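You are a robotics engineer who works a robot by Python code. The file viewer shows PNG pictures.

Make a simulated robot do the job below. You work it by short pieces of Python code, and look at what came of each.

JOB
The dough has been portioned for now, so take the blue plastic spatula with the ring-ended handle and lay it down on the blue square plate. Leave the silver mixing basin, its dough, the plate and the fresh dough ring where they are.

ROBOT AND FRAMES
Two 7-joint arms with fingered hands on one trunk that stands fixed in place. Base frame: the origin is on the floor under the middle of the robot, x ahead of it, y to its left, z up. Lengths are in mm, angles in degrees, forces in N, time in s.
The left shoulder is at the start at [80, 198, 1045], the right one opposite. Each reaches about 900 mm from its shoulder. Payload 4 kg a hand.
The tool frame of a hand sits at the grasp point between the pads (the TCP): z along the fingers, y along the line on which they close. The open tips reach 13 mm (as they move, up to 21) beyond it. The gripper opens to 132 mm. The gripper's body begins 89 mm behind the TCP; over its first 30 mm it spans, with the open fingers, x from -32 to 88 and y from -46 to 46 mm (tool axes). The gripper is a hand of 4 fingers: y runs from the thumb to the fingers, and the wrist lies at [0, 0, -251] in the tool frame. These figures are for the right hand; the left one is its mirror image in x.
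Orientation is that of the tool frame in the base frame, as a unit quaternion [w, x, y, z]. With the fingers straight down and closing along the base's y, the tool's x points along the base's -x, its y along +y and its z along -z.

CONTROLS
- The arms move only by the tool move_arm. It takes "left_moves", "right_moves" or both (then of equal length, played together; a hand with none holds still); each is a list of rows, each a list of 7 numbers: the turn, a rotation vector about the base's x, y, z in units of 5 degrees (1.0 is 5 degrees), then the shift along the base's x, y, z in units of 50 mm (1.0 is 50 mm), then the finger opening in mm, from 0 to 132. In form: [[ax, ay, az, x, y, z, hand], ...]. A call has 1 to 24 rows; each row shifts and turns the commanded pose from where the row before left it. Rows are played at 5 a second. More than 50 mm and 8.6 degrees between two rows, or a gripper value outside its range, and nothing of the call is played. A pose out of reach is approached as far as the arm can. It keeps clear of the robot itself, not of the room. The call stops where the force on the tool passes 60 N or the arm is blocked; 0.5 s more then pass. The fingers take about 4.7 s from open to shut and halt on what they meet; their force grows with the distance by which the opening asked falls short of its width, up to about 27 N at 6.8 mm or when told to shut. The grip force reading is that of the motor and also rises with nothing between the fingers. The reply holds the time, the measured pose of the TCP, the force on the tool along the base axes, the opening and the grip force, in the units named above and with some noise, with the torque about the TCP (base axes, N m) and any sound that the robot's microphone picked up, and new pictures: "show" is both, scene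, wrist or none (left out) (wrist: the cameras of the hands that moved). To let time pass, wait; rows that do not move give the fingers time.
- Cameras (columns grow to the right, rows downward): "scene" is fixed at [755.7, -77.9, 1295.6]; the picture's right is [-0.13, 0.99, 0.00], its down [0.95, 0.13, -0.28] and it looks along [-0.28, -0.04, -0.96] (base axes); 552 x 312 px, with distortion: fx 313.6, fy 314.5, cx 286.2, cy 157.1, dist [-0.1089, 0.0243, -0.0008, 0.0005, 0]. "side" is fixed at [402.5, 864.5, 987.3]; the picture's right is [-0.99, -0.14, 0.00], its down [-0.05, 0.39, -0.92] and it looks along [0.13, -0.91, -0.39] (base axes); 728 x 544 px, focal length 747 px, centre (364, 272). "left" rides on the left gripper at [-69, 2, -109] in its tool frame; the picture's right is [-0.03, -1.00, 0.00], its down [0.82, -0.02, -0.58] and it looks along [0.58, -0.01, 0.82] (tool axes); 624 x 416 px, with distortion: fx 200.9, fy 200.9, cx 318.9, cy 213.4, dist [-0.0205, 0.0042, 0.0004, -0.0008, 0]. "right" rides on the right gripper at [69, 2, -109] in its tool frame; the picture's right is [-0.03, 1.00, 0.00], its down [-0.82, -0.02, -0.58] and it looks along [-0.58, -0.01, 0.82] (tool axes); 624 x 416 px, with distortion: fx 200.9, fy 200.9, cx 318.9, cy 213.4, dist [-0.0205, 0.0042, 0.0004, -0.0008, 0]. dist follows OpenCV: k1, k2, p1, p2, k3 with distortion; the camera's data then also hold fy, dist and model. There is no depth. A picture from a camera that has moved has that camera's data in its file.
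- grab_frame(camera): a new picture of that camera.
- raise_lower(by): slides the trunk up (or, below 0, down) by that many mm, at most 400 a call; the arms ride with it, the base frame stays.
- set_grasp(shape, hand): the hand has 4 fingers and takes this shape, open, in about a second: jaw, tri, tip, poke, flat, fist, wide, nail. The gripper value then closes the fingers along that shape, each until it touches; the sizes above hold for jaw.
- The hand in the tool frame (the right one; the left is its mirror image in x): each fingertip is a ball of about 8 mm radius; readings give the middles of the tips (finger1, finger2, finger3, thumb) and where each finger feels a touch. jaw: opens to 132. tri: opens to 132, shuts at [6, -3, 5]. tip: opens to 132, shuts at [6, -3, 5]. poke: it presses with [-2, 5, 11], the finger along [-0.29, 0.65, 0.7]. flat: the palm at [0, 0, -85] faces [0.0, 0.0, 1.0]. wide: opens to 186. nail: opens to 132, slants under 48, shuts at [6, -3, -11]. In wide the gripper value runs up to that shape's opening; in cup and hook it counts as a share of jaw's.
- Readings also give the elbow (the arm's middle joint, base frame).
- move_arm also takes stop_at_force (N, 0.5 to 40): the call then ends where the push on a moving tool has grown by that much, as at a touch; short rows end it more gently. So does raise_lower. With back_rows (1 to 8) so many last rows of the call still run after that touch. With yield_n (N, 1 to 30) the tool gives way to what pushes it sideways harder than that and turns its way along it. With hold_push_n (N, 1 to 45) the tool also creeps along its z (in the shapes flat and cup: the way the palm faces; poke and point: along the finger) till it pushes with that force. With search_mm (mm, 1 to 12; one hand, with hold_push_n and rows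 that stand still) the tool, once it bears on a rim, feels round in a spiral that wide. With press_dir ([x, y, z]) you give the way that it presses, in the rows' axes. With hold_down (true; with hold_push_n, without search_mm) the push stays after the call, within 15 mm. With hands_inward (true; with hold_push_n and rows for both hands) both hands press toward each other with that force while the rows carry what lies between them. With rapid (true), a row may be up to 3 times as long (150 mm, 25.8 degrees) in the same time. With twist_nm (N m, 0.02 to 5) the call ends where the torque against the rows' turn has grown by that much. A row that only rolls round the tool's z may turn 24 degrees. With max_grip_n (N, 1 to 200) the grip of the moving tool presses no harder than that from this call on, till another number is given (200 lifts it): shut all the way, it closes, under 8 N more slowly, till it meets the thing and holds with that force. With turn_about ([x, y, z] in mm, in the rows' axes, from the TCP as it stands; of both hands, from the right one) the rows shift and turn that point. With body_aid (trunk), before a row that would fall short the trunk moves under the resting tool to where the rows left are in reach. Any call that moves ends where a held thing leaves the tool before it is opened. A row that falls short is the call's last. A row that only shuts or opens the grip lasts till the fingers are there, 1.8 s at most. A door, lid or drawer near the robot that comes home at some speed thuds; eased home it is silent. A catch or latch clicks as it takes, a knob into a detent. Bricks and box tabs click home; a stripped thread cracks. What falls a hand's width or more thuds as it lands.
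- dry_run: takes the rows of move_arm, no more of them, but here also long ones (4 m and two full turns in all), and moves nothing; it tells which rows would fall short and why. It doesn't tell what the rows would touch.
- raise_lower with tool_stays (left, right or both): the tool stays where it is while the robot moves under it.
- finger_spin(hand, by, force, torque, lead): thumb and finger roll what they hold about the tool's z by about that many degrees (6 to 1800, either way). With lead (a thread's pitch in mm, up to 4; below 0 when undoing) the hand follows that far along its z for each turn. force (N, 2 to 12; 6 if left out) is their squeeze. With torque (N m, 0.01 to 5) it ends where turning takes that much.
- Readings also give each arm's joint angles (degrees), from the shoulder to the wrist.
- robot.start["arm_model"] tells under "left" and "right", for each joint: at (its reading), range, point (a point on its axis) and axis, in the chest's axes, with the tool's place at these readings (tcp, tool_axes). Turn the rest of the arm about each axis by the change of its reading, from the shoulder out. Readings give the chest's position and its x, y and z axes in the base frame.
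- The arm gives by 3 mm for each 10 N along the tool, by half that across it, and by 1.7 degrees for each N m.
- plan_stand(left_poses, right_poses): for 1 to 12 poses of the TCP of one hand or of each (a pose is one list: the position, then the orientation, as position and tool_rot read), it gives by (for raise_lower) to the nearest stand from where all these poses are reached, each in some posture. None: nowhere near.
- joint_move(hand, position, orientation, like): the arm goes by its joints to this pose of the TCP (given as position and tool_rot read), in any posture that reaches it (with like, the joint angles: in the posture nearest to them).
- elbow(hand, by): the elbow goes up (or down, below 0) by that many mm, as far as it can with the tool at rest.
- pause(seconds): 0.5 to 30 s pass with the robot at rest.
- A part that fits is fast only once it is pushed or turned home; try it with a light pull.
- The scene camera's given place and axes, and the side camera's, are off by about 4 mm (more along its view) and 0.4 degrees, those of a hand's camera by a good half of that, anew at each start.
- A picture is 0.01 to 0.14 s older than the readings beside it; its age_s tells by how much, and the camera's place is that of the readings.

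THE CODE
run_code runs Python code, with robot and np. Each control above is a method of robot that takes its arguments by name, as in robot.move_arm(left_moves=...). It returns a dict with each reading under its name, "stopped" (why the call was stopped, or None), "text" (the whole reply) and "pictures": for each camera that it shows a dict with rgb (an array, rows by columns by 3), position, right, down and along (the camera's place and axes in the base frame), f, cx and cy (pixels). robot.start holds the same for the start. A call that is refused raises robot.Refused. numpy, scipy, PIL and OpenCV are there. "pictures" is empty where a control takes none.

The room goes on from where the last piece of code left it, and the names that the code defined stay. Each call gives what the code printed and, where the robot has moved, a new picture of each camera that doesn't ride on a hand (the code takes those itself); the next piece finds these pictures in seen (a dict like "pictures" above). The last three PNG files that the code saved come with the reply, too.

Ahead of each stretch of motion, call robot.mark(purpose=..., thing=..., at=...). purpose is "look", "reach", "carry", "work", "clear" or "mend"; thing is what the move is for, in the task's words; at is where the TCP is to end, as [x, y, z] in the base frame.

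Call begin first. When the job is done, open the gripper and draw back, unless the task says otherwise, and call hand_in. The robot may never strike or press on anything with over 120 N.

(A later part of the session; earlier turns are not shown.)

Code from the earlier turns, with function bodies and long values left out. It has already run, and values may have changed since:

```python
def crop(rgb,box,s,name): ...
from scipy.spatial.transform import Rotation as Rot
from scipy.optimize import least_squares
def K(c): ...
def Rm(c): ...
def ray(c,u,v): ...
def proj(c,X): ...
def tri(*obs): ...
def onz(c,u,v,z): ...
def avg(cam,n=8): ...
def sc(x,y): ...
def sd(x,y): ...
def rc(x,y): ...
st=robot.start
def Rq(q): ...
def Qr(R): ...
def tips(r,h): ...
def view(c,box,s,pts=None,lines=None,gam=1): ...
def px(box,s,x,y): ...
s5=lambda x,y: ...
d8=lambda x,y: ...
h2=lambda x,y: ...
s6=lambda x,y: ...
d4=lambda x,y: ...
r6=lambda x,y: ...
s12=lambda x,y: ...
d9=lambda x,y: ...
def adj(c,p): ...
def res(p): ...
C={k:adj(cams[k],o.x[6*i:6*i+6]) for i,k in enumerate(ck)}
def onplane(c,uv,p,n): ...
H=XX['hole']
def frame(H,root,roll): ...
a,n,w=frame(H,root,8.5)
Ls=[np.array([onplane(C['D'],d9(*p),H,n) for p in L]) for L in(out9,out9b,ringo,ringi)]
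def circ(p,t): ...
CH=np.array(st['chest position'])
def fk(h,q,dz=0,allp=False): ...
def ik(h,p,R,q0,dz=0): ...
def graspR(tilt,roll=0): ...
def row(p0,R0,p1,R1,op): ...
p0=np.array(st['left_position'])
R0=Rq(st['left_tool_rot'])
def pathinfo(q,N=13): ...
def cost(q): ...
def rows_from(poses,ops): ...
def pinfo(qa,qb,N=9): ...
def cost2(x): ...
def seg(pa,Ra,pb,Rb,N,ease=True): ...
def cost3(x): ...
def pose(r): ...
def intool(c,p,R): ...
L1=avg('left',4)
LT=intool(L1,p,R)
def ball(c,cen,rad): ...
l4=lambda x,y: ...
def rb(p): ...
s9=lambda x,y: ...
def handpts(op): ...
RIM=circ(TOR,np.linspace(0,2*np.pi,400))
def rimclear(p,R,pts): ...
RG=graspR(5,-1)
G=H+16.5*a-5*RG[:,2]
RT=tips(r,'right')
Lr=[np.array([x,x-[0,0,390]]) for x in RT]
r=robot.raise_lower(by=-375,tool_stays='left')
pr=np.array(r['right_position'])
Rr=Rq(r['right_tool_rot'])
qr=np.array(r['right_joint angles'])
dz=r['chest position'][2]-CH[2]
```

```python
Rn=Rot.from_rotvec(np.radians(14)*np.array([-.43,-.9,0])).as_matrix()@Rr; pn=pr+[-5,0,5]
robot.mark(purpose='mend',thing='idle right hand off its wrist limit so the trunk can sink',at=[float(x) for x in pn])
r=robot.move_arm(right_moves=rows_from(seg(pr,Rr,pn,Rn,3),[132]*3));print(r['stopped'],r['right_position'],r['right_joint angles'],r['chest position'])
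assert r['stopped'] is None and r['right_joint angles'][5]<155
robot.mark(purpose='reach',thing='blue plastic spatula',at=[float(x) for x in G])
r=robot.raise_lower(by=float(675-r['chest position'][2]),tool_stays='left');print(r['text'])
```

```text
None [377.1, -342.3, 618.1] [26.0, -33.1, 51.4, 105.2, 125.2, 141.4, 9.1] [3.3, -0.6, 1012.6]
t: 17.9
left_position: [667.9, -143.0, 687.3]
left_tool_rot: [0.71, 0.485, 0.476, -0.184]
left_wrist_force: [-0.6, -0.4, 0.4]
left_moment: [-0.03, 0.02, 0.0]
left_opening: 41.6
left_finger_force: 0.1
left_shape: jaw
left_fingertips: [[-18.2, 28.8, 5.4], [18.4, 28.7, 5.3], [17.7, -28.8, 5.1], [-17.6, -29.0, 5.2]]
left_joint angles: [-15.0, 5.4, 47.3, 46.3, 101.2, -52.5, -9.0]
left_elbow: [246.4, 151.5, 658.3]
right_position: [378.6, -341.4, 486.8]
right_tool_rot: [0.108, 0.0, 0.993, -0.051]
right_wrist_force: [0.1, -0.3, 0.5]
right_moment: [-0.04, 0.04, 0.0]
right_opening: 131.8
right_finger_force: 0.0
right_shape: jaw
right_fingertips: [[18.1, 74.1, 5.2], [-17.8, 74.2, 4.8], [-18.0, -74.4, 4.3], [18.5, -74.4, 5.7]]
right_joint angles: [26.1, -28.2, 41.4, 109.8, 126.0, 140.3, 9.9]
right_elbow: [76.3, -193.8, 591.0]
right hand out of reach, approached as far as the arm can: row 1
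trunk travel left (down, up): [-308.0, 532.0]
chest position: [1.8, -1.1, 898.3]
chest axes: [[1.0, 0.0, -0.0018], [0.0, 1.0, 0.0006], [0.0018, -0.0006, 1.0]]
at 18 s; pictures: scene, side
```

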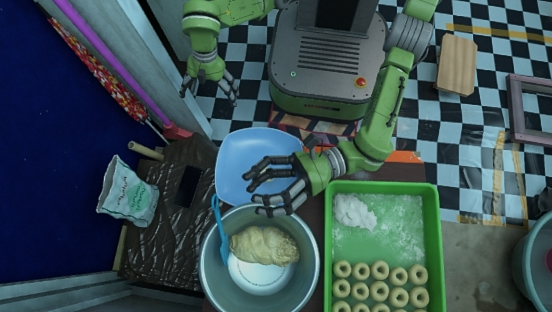

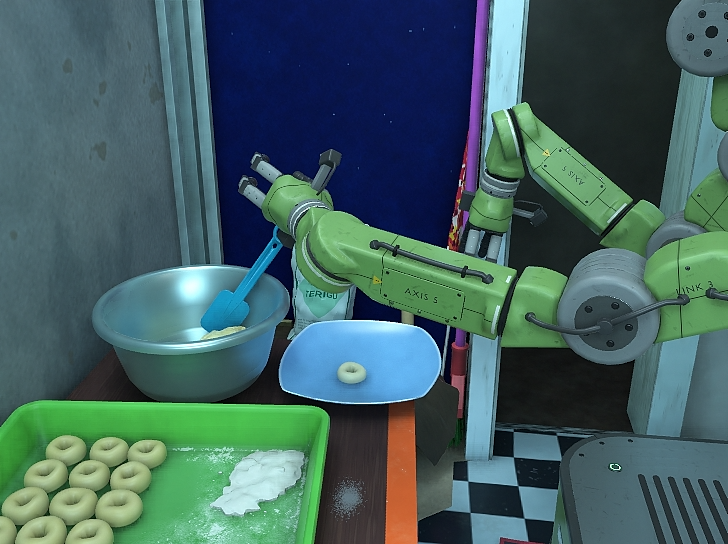

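```python
robot.mark(purpose='reach',thing='blue plastic spatula',at=[float(x) for x in G])
r=robot.raise_lower(by=-112,tool_stays='left');print(r['text'])
```

```text
t: 20.4
left_position: [667.5, -142.6, 689.5]
left_tool_rot: [0.71, 0.485, 0.477, -0.185]
left_wrist_force: [-0.1, 0.3, -0.5]
left_moment: [0.02, 0.0, -0.02]
left_opening: 41.6
left_finger_force: 0.0
left_shape: jaw
left_fingertips: [[-18.2, 28.8, 5.4], [18.4, 28.7, 5.3], [17.7, -28.8, 5.1], [-17.6, -29.0, 5.2]]
left_joint angles: [-14.9, 5.5, 58.8, 48.8, 88.5, -55.4, 11.3]
left_elbow: [257.2, 149.7, 584.7]
right_position: [376.1, -341.2, 375.0]
right_tool_rot: [0.108, 0.0, 0.993, -0.051]
right_wrist_force: [0.9, -0.4, 0.2]
right_moment: [0.02, -0.04, -0.02]
right_opening: 131.8
right_finger_force: 0.1
right_shape: jaw
right_fingertips: [[18.1, 74.1, 5.2], [-17.8, 74.2, 4.8], [-18.0, -74.4, 4.3], [18.5, -74.4, 5.7]]
right_joint angles: [26.0, -25.7, 36.6, 112.4, 125.6, 140.9, 9.5]
right_elbow: [75.1, -194.7, 483.4]
trunk travel left (down, up): [-196.0, 644.0]
chest position: [2.2, -0.3, 791.5]
chest axes: [[1.0, 0.0, -0.0018], [0.0, 1.0, 0.0006], [0.0018, -0.0006, 1.0]]
at 20 s; pictures: scene, side
```

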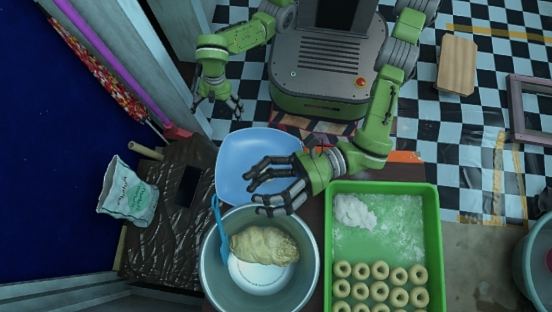

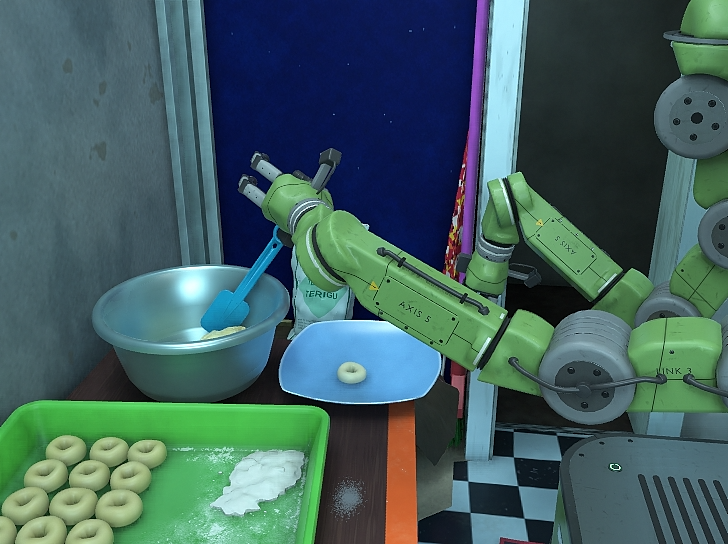

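```python
robot.mark(purpose='reach',thing='blue plastic spatula',at=[float(x) for x in G])
r=robot.raise_lower(by=-100);print(r['stopped'],r['left_position'],r['right_position'],r['right_wrist_force'],r['right_elbow'],r['chest position'])
assert r['stopped'] is None
p,R=pose(r); PRE=G-28*RG[:,2]
ps=seg(p,R,PRE,RG,9); print([rimclear(*x,handpts(50))[0] for x in ps])
rw=rows_from(ps,[50]*9)
t=robot.dry_run(left_moves=rw+[row(PRE,RG,G,RG,50),row(G,RG,G+[5,0,0],RG,50)])['text'];print(t)
assert t.startswith('every') and min(rimclear(*x,handpts(50))[0] for x in ps)>12
r=robot.move_arm(left_moves=rw);print(r['text'],PRE)
L3=avg('left',4);view(L3,(160,90,480,330),4,pts=tips(r,'left'),lines=Ls+[RIM]).save('a.png')
def fresh(k,nme,nn=4):
    c=dict(C[k]);c['rgb']=avg(nme,nn)['rgb'];return c
S3=fresh('S','scene');view(S3,(195,160,305,275),9,pts=tips(r,'left'),lines=Ls,gam=.7).save('b.png')
```

```text
None [667.9, -144.8, 589.0] [377.2, -343.4, 272.9] [-0.4, -0.1, -0.3] [74.3, -195.4, 380.7] [1.7, 1.0, 693.7]
[np.float64(49.4), np.float64(47.5), np.float64(43.7), np.float64(39.4), np.float64(35.0), np.float64(30.7), np.float64(26.4), np.float64(22.1), np.float64(18.6), np.float64(17.0)]
every row is in reach
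left fingertips at the last pose, as now bent (base frame): [[714.0, -251.0, 587.0], [735.0, -245.0, 558.0], [687.0, -244.0, 525.0], [667.0, -249.0, 554.0]]
t: 24.5
left_position: [693.2, -214.6, 561.5]
left_tool_rot: [0.592, 0.66, 0.372, -0.276]
left_wrist_force: [0.4, 0.0, -0.6]
left_moment: [0.01, 0.01, -0.02]
left_opening: 49.5
left_finger_force: 0.0
left_shape: jaw
left_fingertips: [[-17.9, 32.9, 5.4], [18.2, 33.2, 4.8], [17.8, -33.4, 4.8], [-18.3, -32.6, 5.4]]
left_joint angles: [-15.5, 53.5, 25.2, 18.7, 103.1, -85.0, -0.4]
left_elbow: [378.4, 117.4, 596.6]
right_position: [377.9, -341.9, 273.7]
right_tool_rot: [0.108, 0.0, 0.993, -0.051]
right_wrist_force: [0.5, -0.5, -0.2]
right_moment: [-0.02, 0.0, 0.01]
right_opening: 131.8
right_finger_force: 0.0
right_shape: jaw
right_fingertips: [[18.1, 74.1, 5.2], [-17.8, 74.2, 4.8], [-18.0, -74.4, 4.3], [18.5, -74.4, 5.7]]
right_joint angles: [26.2, -25.1, 35.4, 112.8, 126.0, 140.4, 9.7]
right_elbow: [74.3, -195.4, 380.7]
left joints allow a turn about the tool's z of: [180.0, -180.0]
trunk travel left (down, up): [-101.0, 739.0]
chest position: [2.2, 0.8, 693.6]
chest axes: [[1.0, 0.0, -0.0024], [0.0, 1.0, 0.0008], [0.0024, -0.0008, 1.0]] [ 692.84  -215.67   561.843]
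at 24 s; pictures: scene, side, a.png, b.png
```

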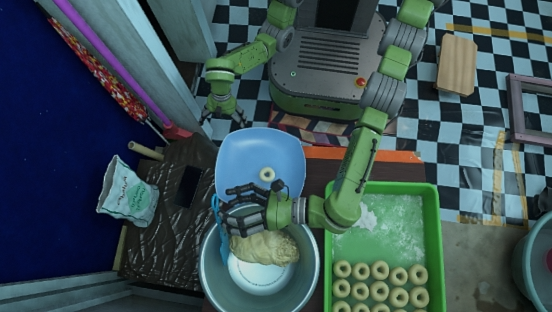

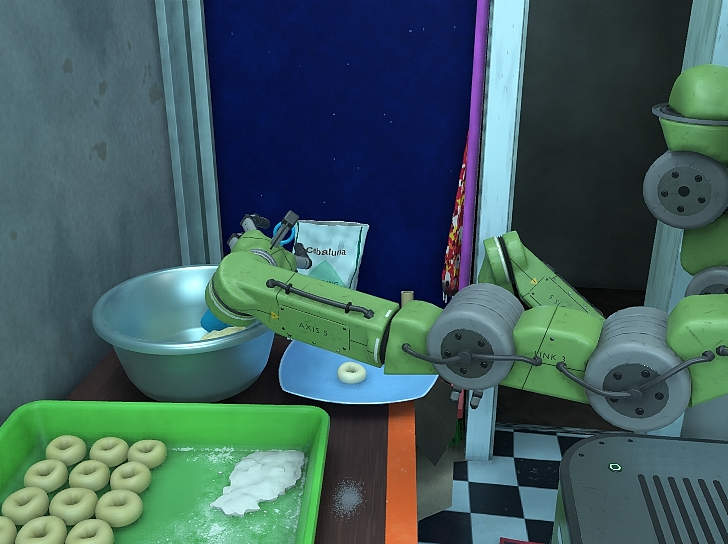

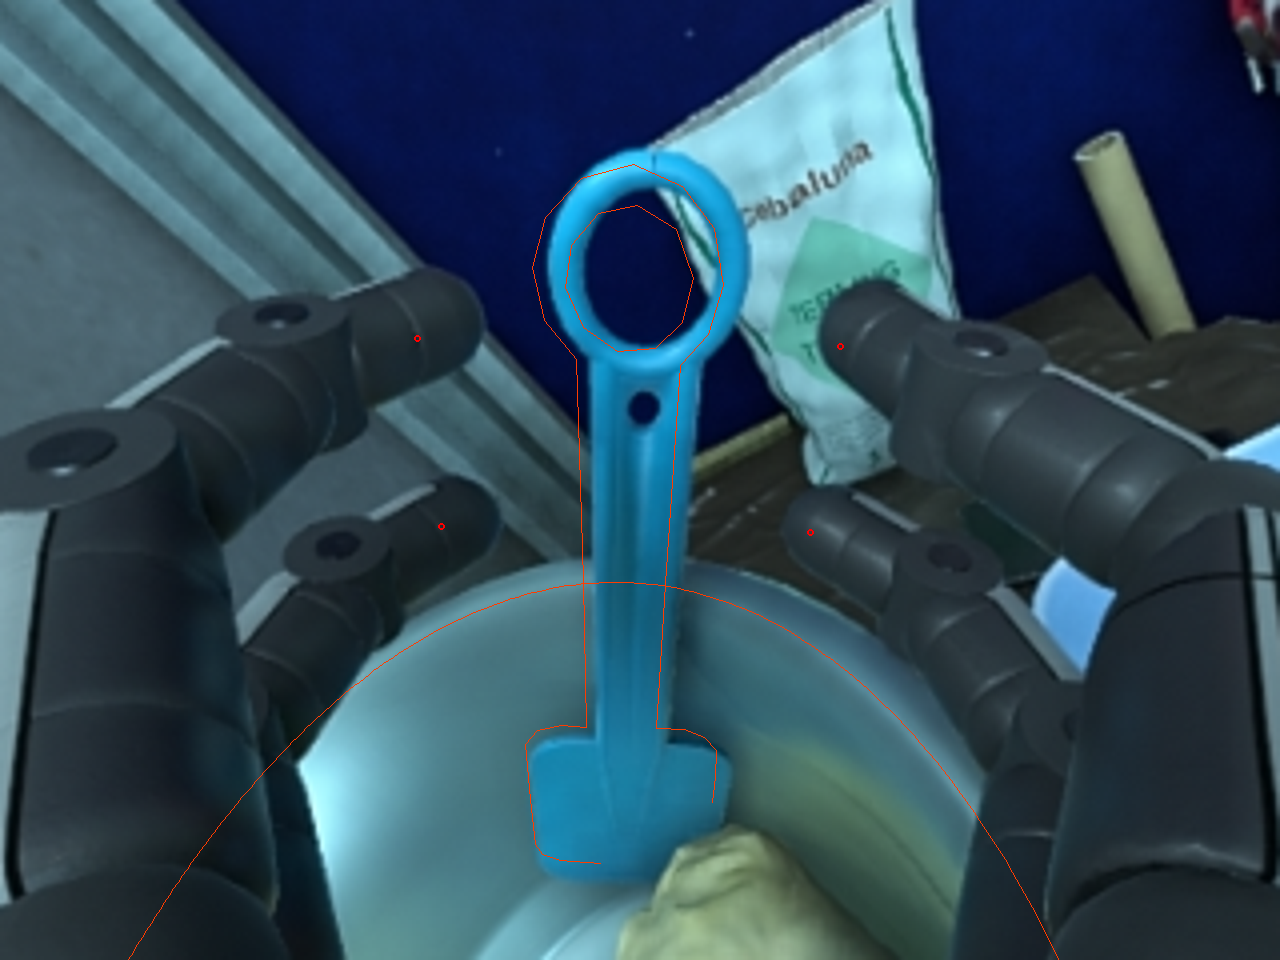

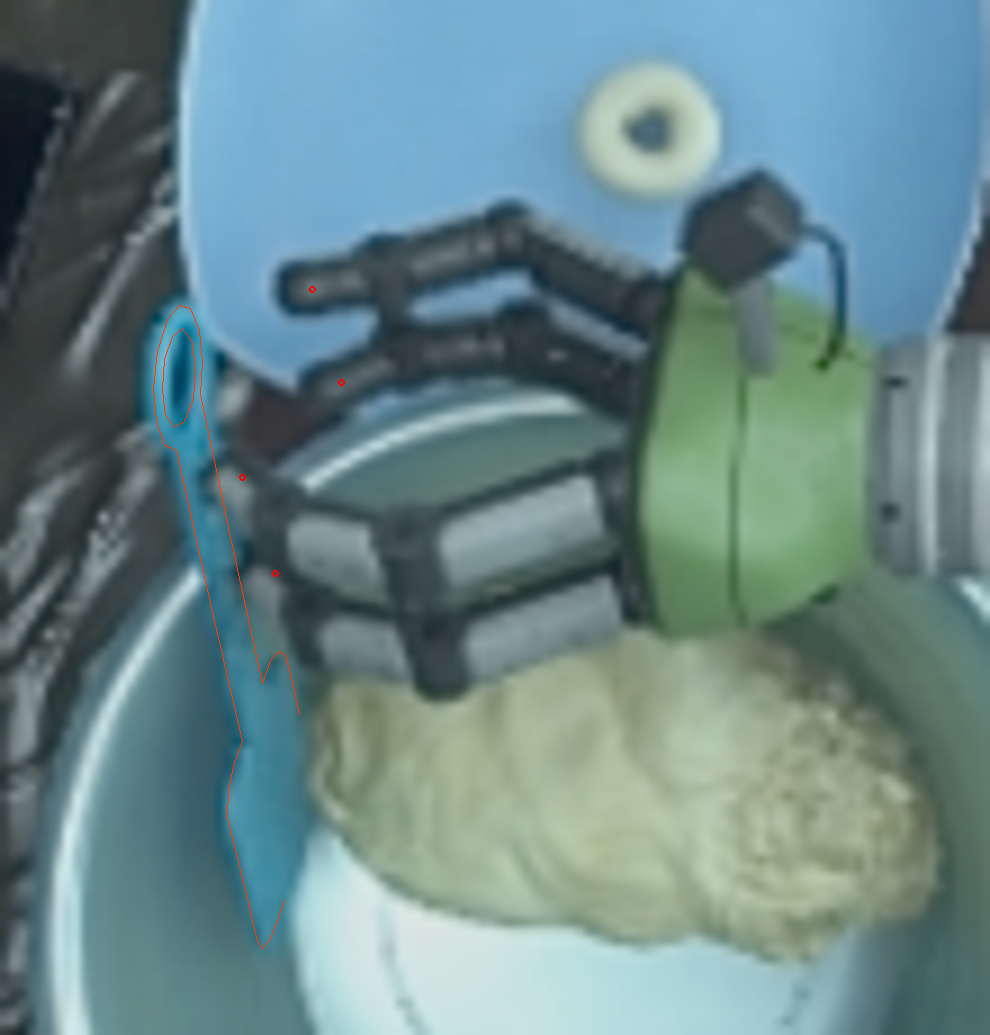

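```python
fs=[robot.grab_frame(camera='left')['pictures']['left'] for i in range(4)]
for f in fs: print(f['position'],f['along'])
M0=intool(st['pictures']['left'],p0,R0); print(M0['position'],Rm(M0)); print(LT['position'],Rm(LT))
def toolpose(c):
    R=Rm(c).T@Rm(M0); R=Rot.from_matrix(R).as_matrix(); return np.array(c['position'])-R@M0['position'],R
p3,R3=toolpose(L3);print(p3,PRE,np.degrees(Rot.from_matrix(R3@RG.T).as_rotvec()))
ft=np.array(r['left_fingertips']); T3=p3+ft@R3.T
view(L3,(240,115,400,245),8,pts=T3,lines=[ball(L3,f,7.5) for f in T3],gam=.6).save('a.png')
view(S3,(205,180,255,235),20,pts=T3,lines=[ball(S3,f,7.5) for f in T3],gam=.6).save('b.png')
view(L1,(385,120,475,190),14,gam=1).save('c.png')
```

```text
[ 644.7 -118.1  634.5] [ 0.38  -0.709 -0.594]
[ 644.7 -118.1  634.5] [ 0.38  -0.709 -0.594]
[ 644.7 -118.1  634.5] [ 0.38  -0.709 -0.594]
[ 644.7 -118.1  634.5] [ 0.38  -0.709 -0.594]
[ -68.9    1.9 -109.8] [[-0.025 -1.     0.001]
 [ 0.815 -0.021 -0.579]
 [ 0.578 -0.014  0.816]]
[ -68.344    2.036 -109.5  ] [[-0.026 -1.     0.003]
 [ 0.816 -0.023 -0.578]
 [ 0.578 -0.012  0.816]]
[ 690.788 -215.024  561.778] [ 692.84  -215.67   561.843] [ 0.041  0.103 -0.088]
at 24 s; pictures: a.png, b.png, c.png
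```

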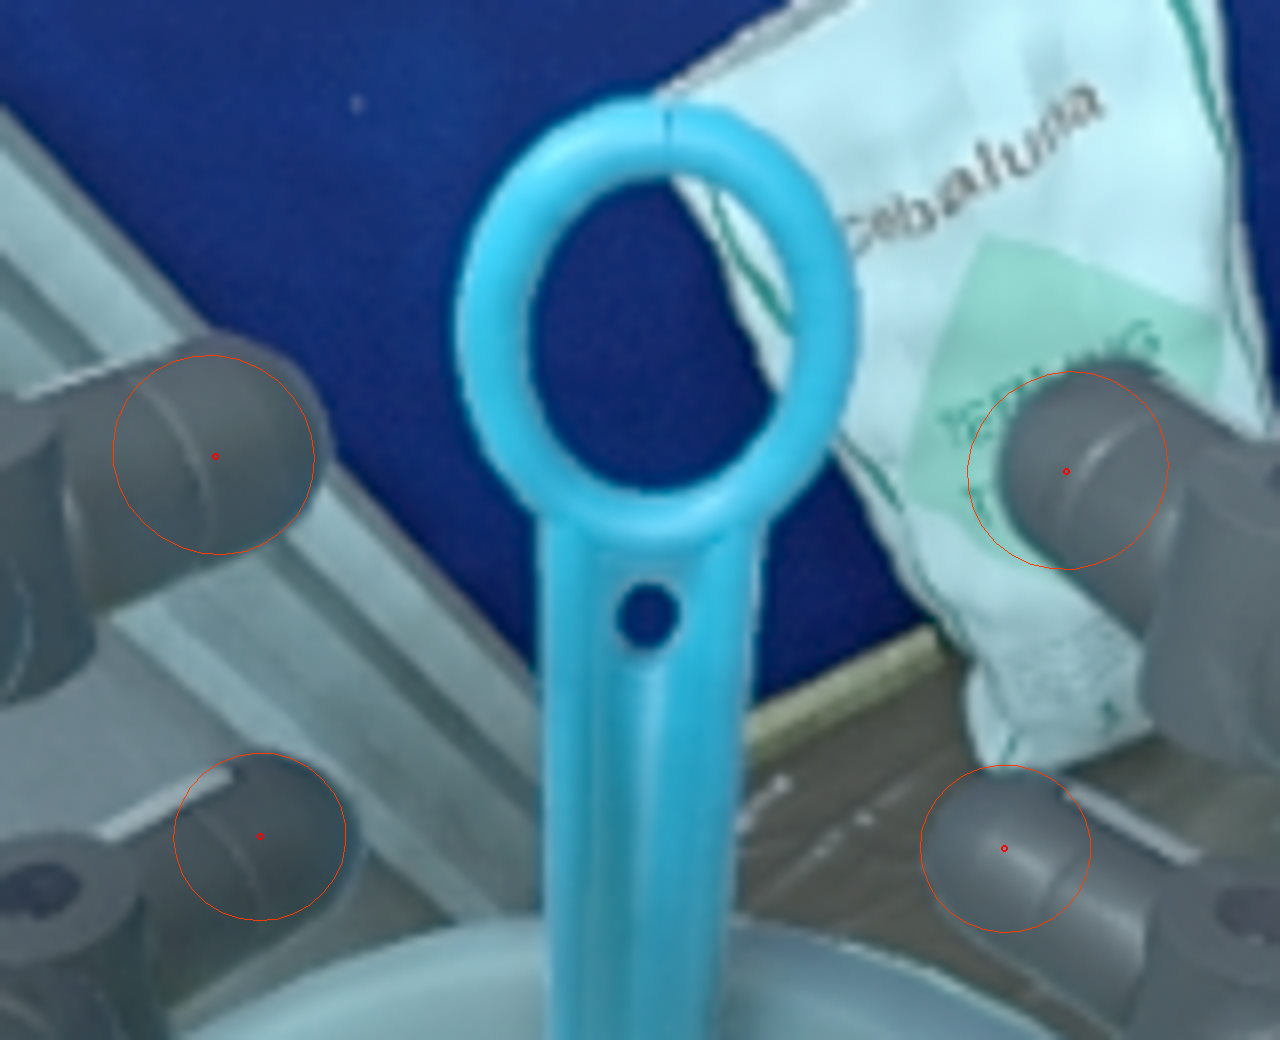

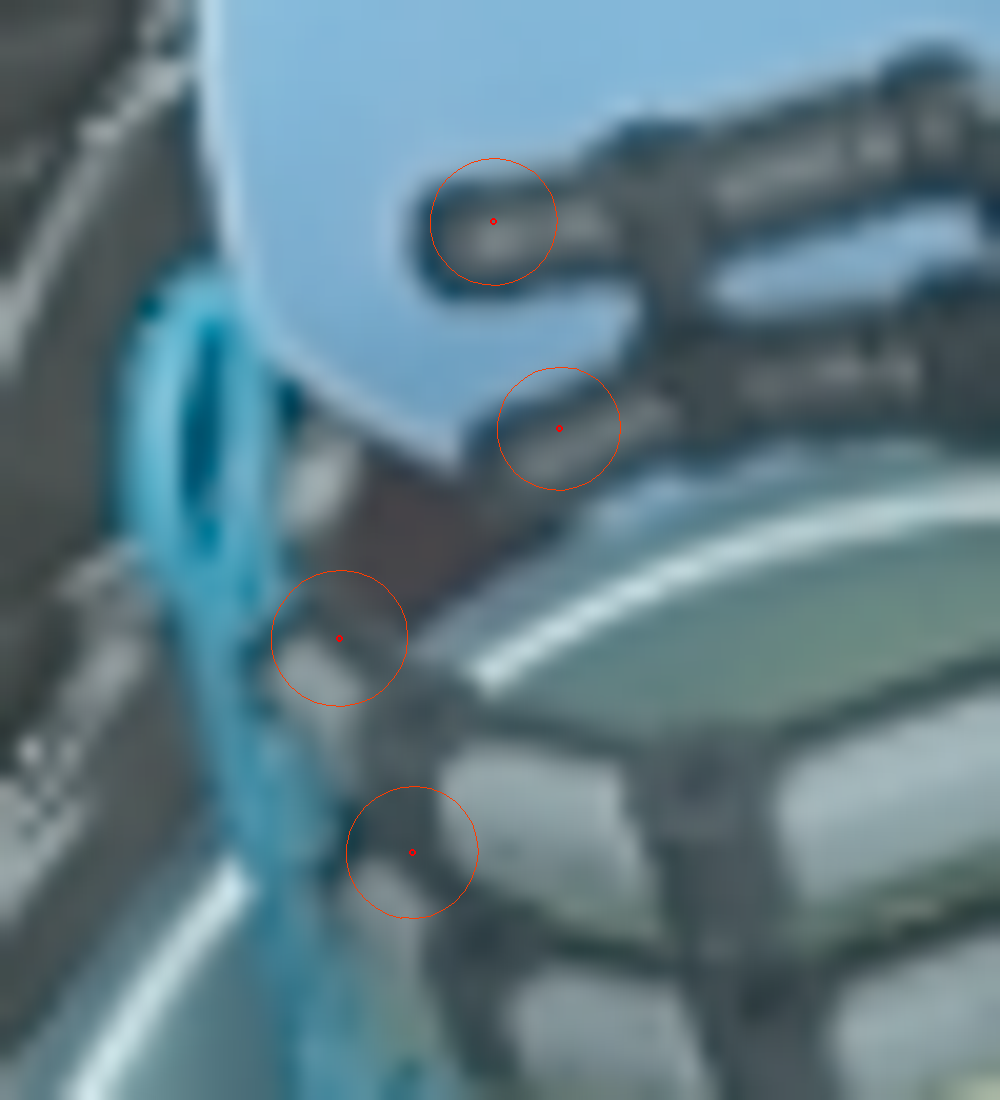

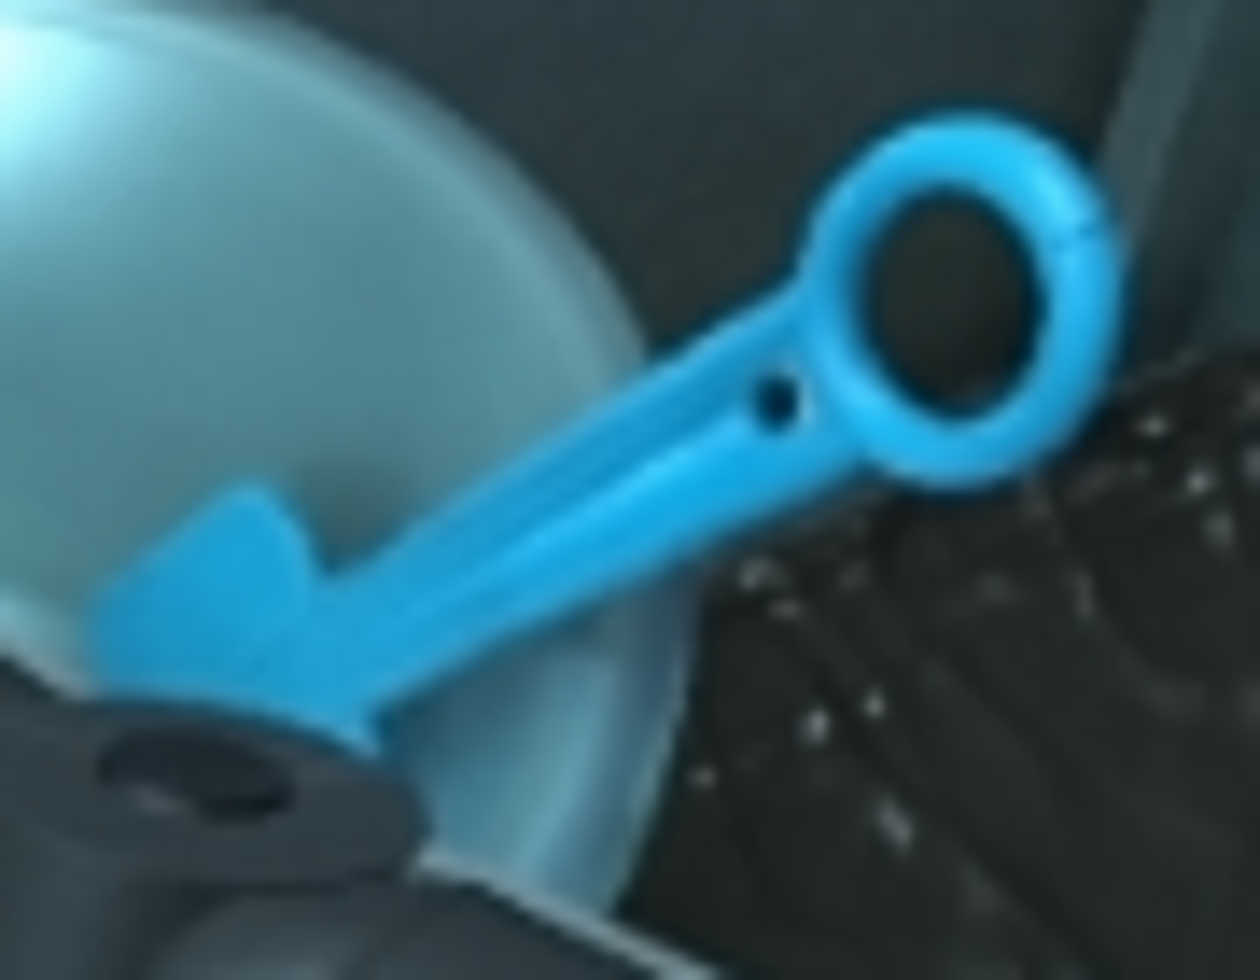

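```python
def camat(p,R,c,du=2.0,dv=-.2):
    c=dict(c); c['position']=p+R@np.array([-69,2,-109.4])
    for k in('right','down','along'): c[k]=R@M0[k]
    c['cx']=318.9+du;c['cy']=213.4+dv; return c
L3c=camat(PRE,RG,L3); l8=lambda x,y:px((240,115),8,x,y); s20=lambda x,y:px((205,180),20,x,y); l14=lambda x,y:px((385,120),14,x,y)
Tc=PRE+ft@RG.T; off=np.array([s20(476,238),s20(535,450)])-proj(C['S'],Tc[[3,2]]);print(off)
Sc=dict(C['S']);Sc['cx']+=off[:,0].mean();Sc['cy']+=off[:,1].mean()
for nme,ul,us,u1,ud in(('ring',l8(659,342),s20(202,445),l14(953,302),d9(846,203)),('hole',l8(648,616),s12(206,303),l14(777,402),d9(762,322)),('root',px((160,90),4,631,742),None,l14(348,652),d9(437,783))):
    if us: X,e=tri((L3c,*ul),(Sc,*us));print(nme,'L3+S',X,e,'spatula frame',(X-H)@np.array([a,w,-n]).T)
    X,e=tri((L3c,*ul),(L1,*u1));print(nme,'L3+L1',X,e,(X-H)@np.array([a,w,-n]).T)
    X,e=tri((L3c,*ul),(C['D'],*ud));print(nme,'L3+D',X,e,(X-H)@np.array([a,w,-n]).T)
for dd in(0,2):
    print(dd,[((onplane(L3c,l8(*uv),H+dd*n,n)-H)@np.array([a,w]).T).round(1) for uv in((455,325),(860,320),(662,95),(541,620),(757,620),(548,900),(725,900))])
```

```text
[[-0.416  0.014]
 [-0.749  0.282]]
ring L3+S [ 685.22  -247.573  572.736] [1.0, 1.0] spatula frame [-2.115  0.696 -2.125]
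ring L3+L1 [ 684.592 -249.484  572.008] [0.2, 0.2] [-2.033 -0.162 -0.167]
ring L3+D [ 689.648 -264.78   564.988] [0.4, 0.4] [ 5.399  0.524 15.742]
hole L3+S [ 701.417 -244.505  549.801] [0.5, 0.5] spatula frame [26.117  0.625 -2.994]
hole L3+L1 [ 701.127 -245.799  548.807] [0.5, 0.5] [26.657 -0.134 -1.624]
hole L3+D [ 702.611 -248.463  547.416] [0.0, 0.0] [28.436  0.382  1.17 ]
root L3+L1 [ 780.912 -245.884  437.186] [0.5, 0.5] [163.437   0.879   9.121]
root L3+D [ 765.622 -231.936  459.162] [0.7, 0.7] [137.833   0.483  -6.866]
0 [array([-3. , 18.3]), array([ -4.7, -17.7]), array([-23.4,   0.4]), array([28.6, 11.2]), array([ 27.7, -10.8]), array([68.4, 11.2]), array([67.4, -9.7])]
2 [array([-3.9, 18.1]), array([ -5.6, -17.5]), array([-24. ,   0.4]), array([27.2, 11.1]), array([ 26.3, -10.6]), array([66.4, 11. ]), array([65.5, -9.5])]
at 24 s; pictures: none, as the robot has not moved
```

```python
G=H+15.7*a+.3*w+.6*n-5*RG[:,2]
robot.mark(purpose='reach',thing='blue plastic spatula',at=[float(x) for x in G])
r=robot.move_arm(left_moves=rows_from(seg(PRE,RG,G,RG,5),[50,50,50,46,46]));print(r['stopped'],r['left_position'],G,r['left_wrist_force'],r['left_fingertips'])
L4=camat(G,RG,avg('left',4));ft=np.array(r['left_fingertips']);T4=G+ft@RG.T
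view(L4,(220,110,420,300),6,pts=T4,lines=Ls+[ball(L4,f,7.5) for f in T4],gam=.7).save('a.png')
S4=dict(Sc);S4['rgb']=avg('scene',4)['rgb'];view(S4,(198,180,258,235),18,pts=T4,lines=Ls,gam=.6).save('b.png')
R4=avg('right',2);view(R4,(0,0,624,416),2,pts=T4).save('c.png')
```

```text
None [694.9, -242.8, 558.4] [ 694.793 -242.758  558.616] [0.5, -0.5, -0.4] [[-18.7, 30.4, 5.1], [18.1, 30.4, 4.9], [17.3, -30.4, 5.3], [-17.6, -30.2, 5.1]]
at 26 s; pictures: scene, side, a.png, b.png, c.png
```

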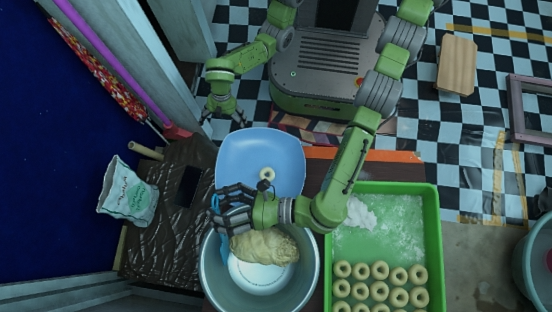

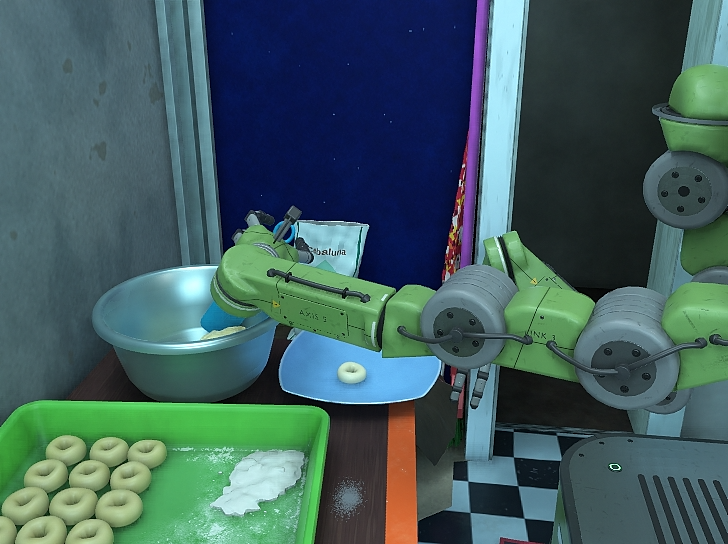

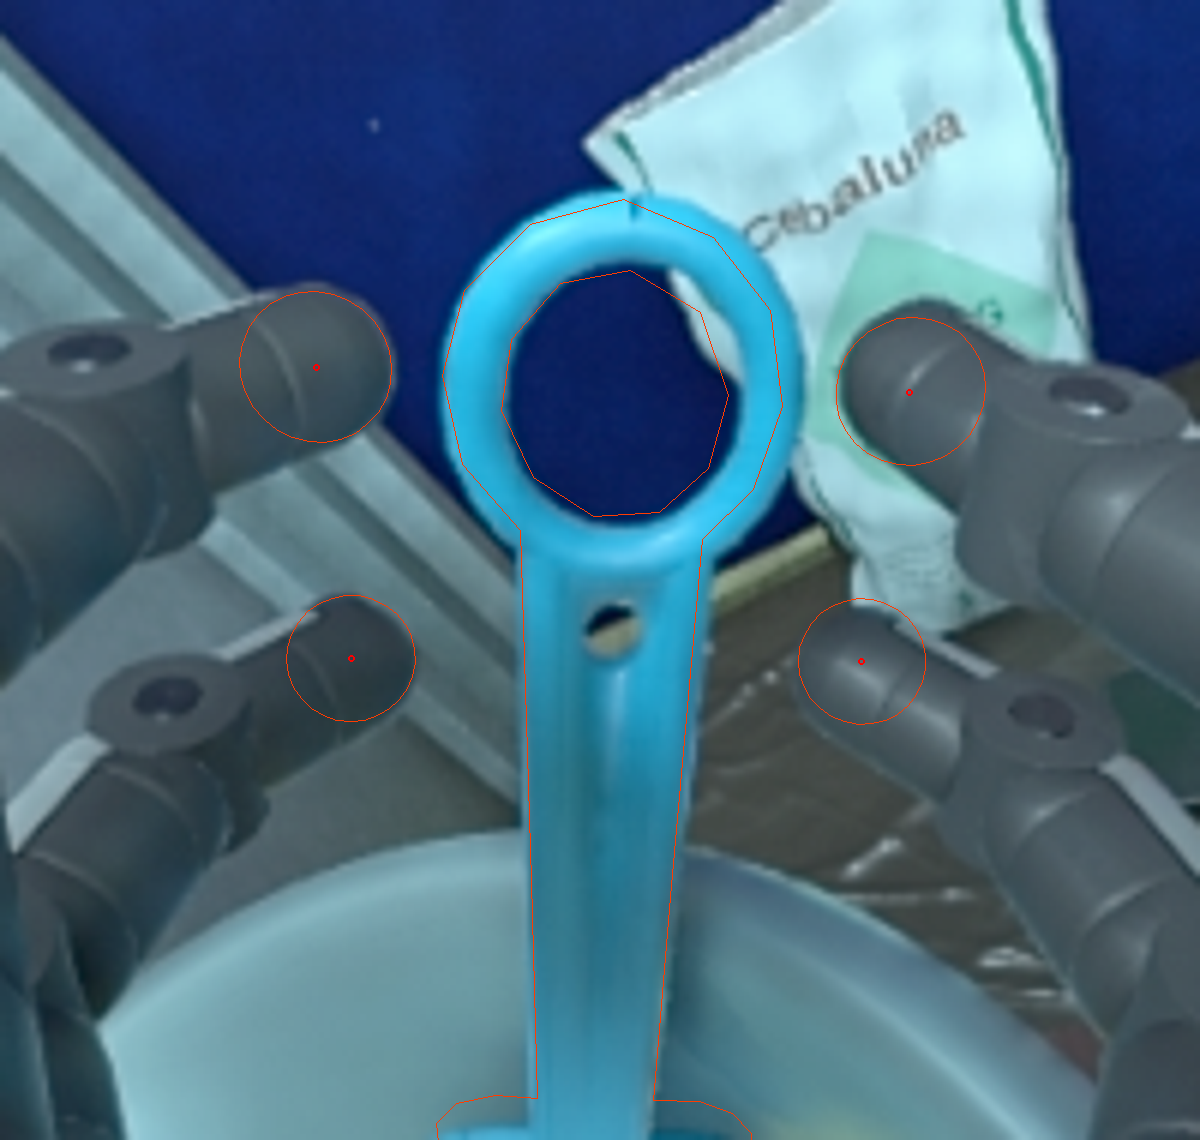

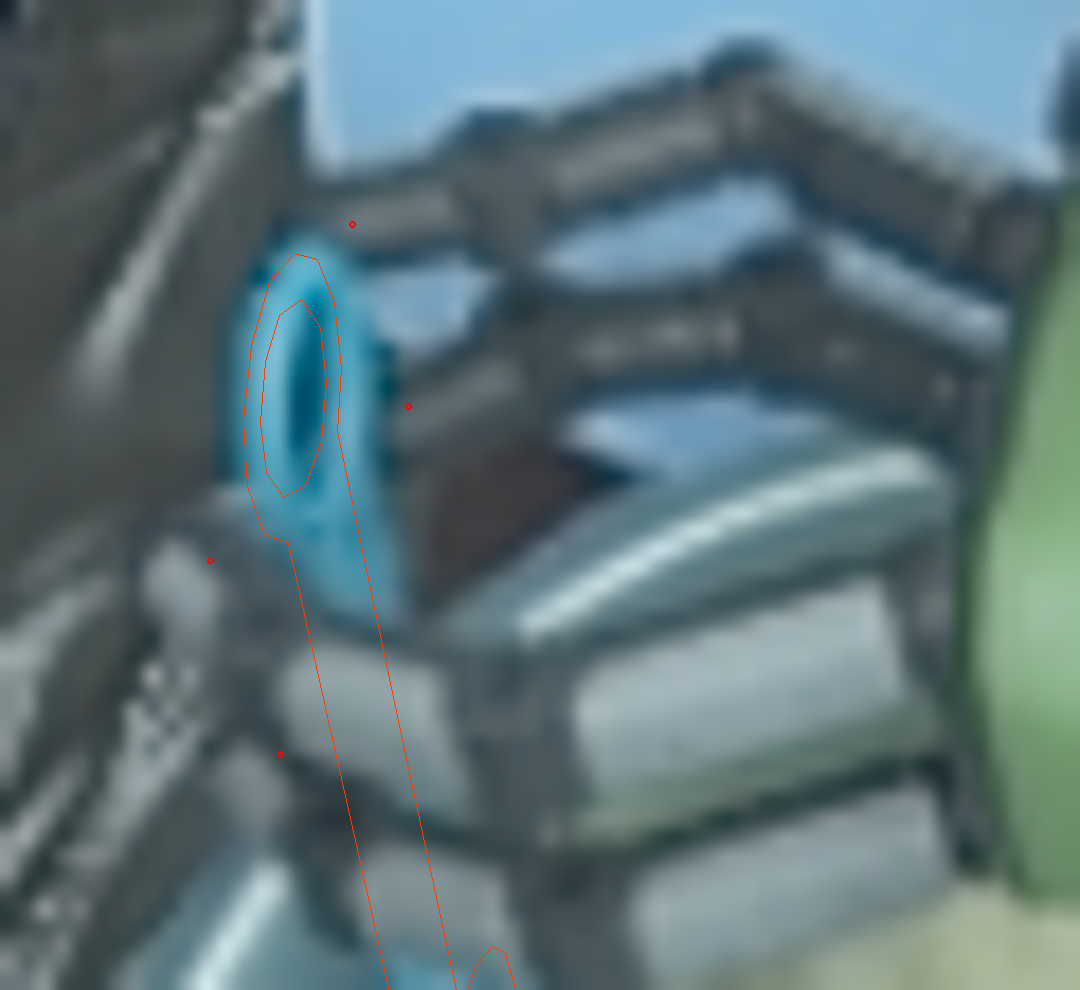

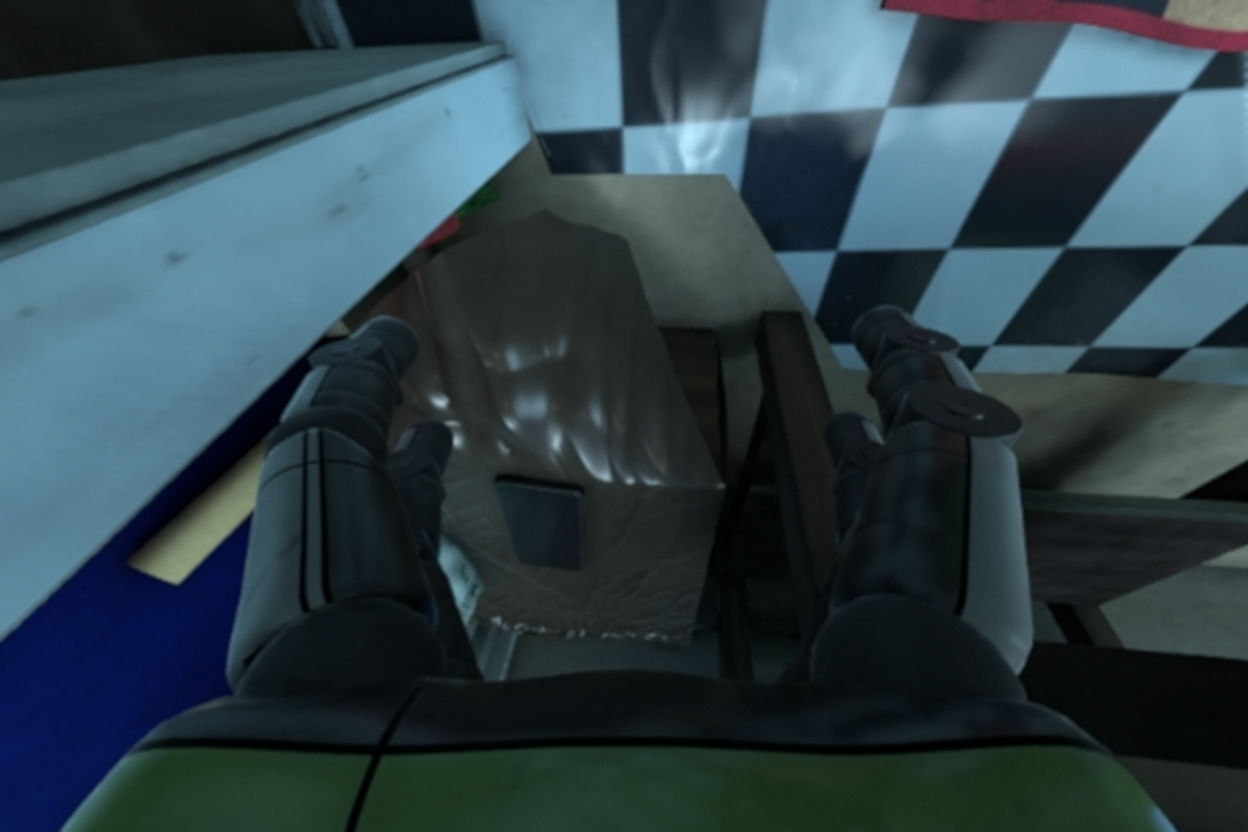

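```python
l6=lambda x,y:px((220,110),6,x,y); s18=lambda x,y:px((198,180),18,x,y)
for nme,u4,u3,us,u1 in(('ring',l6(624,398),l8(659,342),s18(305,398),l14(953,302)),('hole',l6(612,628),l8(648,616),s12(206,303),l14(777,402))):
    for lab,ob in(('L3',(L3c,*u3)),('S',(Sc,*us)),('L1',(L1,*u1))):
        X,e=tri((L4,*u4),ob);print(nme,lab,RG.T@(X-G),e)
```

```text
ring L3 [-21.782  -0.354  -7.266] [0.3, 0.3]
ring S [-16.57   -0.471   2.817] [0.7, 0.7]
ring L1 [-16.171  -0.725   5.074] [0.2, 0.2]
hole L3 [ 3.482  0.006 -8.295] [0.2, 0.2]
hole S [12.252 -0.461  3.976] [0.0, 0.0]
hole L1 [15.111 -0.509  7.973] [0.0, 0.0]
at 26 s; pictures: none, as the robot has not moved
```

```python
robot.mark(purpose='reach',thing='blue plastic spatula',at=[float(x) for x in G])
r=robot.move_arm(left_moves=[[0,0,0,0,0,0,0]]*2,max_grip_n=14);print(r['text'])
L5=camat(G,RG,avg('left',3));ft=np.array(r['left_fingertips']);T5=G+ft@RG.T
view(L5,(200,110,440,350),5,pts=T5,lines=Ls,gam=.7).save('a.png')
S5=dict(Sc);S5['rgb']=avg('scene',4)['rgb'];view(S5,(198,180,268,275),11,pts=T5,lines=Ls,gam=.6).save('b.png')
```

```text
t: 29.4
left_position: [695.0, -242.8, 558.5]
left_tool_rot: [0.591, 0.66, 0.373, -0.275]
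left_wrist_force: [0.1, 0.3, 0.2]
left_mean force: [0.02, -0.1, 0.03]
left_moment: [-0.02, -0.02, 0.01]
left_opening: 0.0
left_finger_force: 11.0
left_shape: jaw
left_fingertips: [[-18.8, 5.6, 5.2], [18.4, 5.0, 6.7], [18.4, -4.9, 5.6], [-18.1, -4.9, 5.3]]
left_joint angles: [-18.0, 60.1, 17.7, 16.6, 102.2, -81.1, -4.4]
left_elbow: [382.9, 97.3, 610.6]
right_position: [377.9, -341.9, 273.6]
right_tool_rot: [0.108, 0.0, 0.993, -0.051]
right_wrist_force: [-0.2, -0.5, 0.6]
right_mean force: [-0.03, 0.13, 0.09]
right_moment: [0.0, 0.0, -0.01]
right_opening: 131.8
right_finger_force: 0.0
right_shape: jaw
right_fingertips: [[18.1, 74.1, 5.2], [-17.8, 74.2, 4.8], [-18.0, -74.4, 4.3], [18.5, -74.4, 5.7]]
right_joint angles: [26.2, -25.1, 35.3, 112.8, 126.0, 140.4, 9.7]
right_elbow: [74.3, -195.4, 380.7]
left joints allow a turn about the tool's z of: [170.0, -180.0]
trunk travel left (down, up): [-101.0, 739.0]
chest position: [2.2, 0.7, 693.6]
chest axes: [[1.0, 0.0, -0.0024], [0.0, 1.0, 0.0009], [0.0024, -0.0009, 1.0]]
at 29 s; pictures: scene, side, a.png, b.png
```

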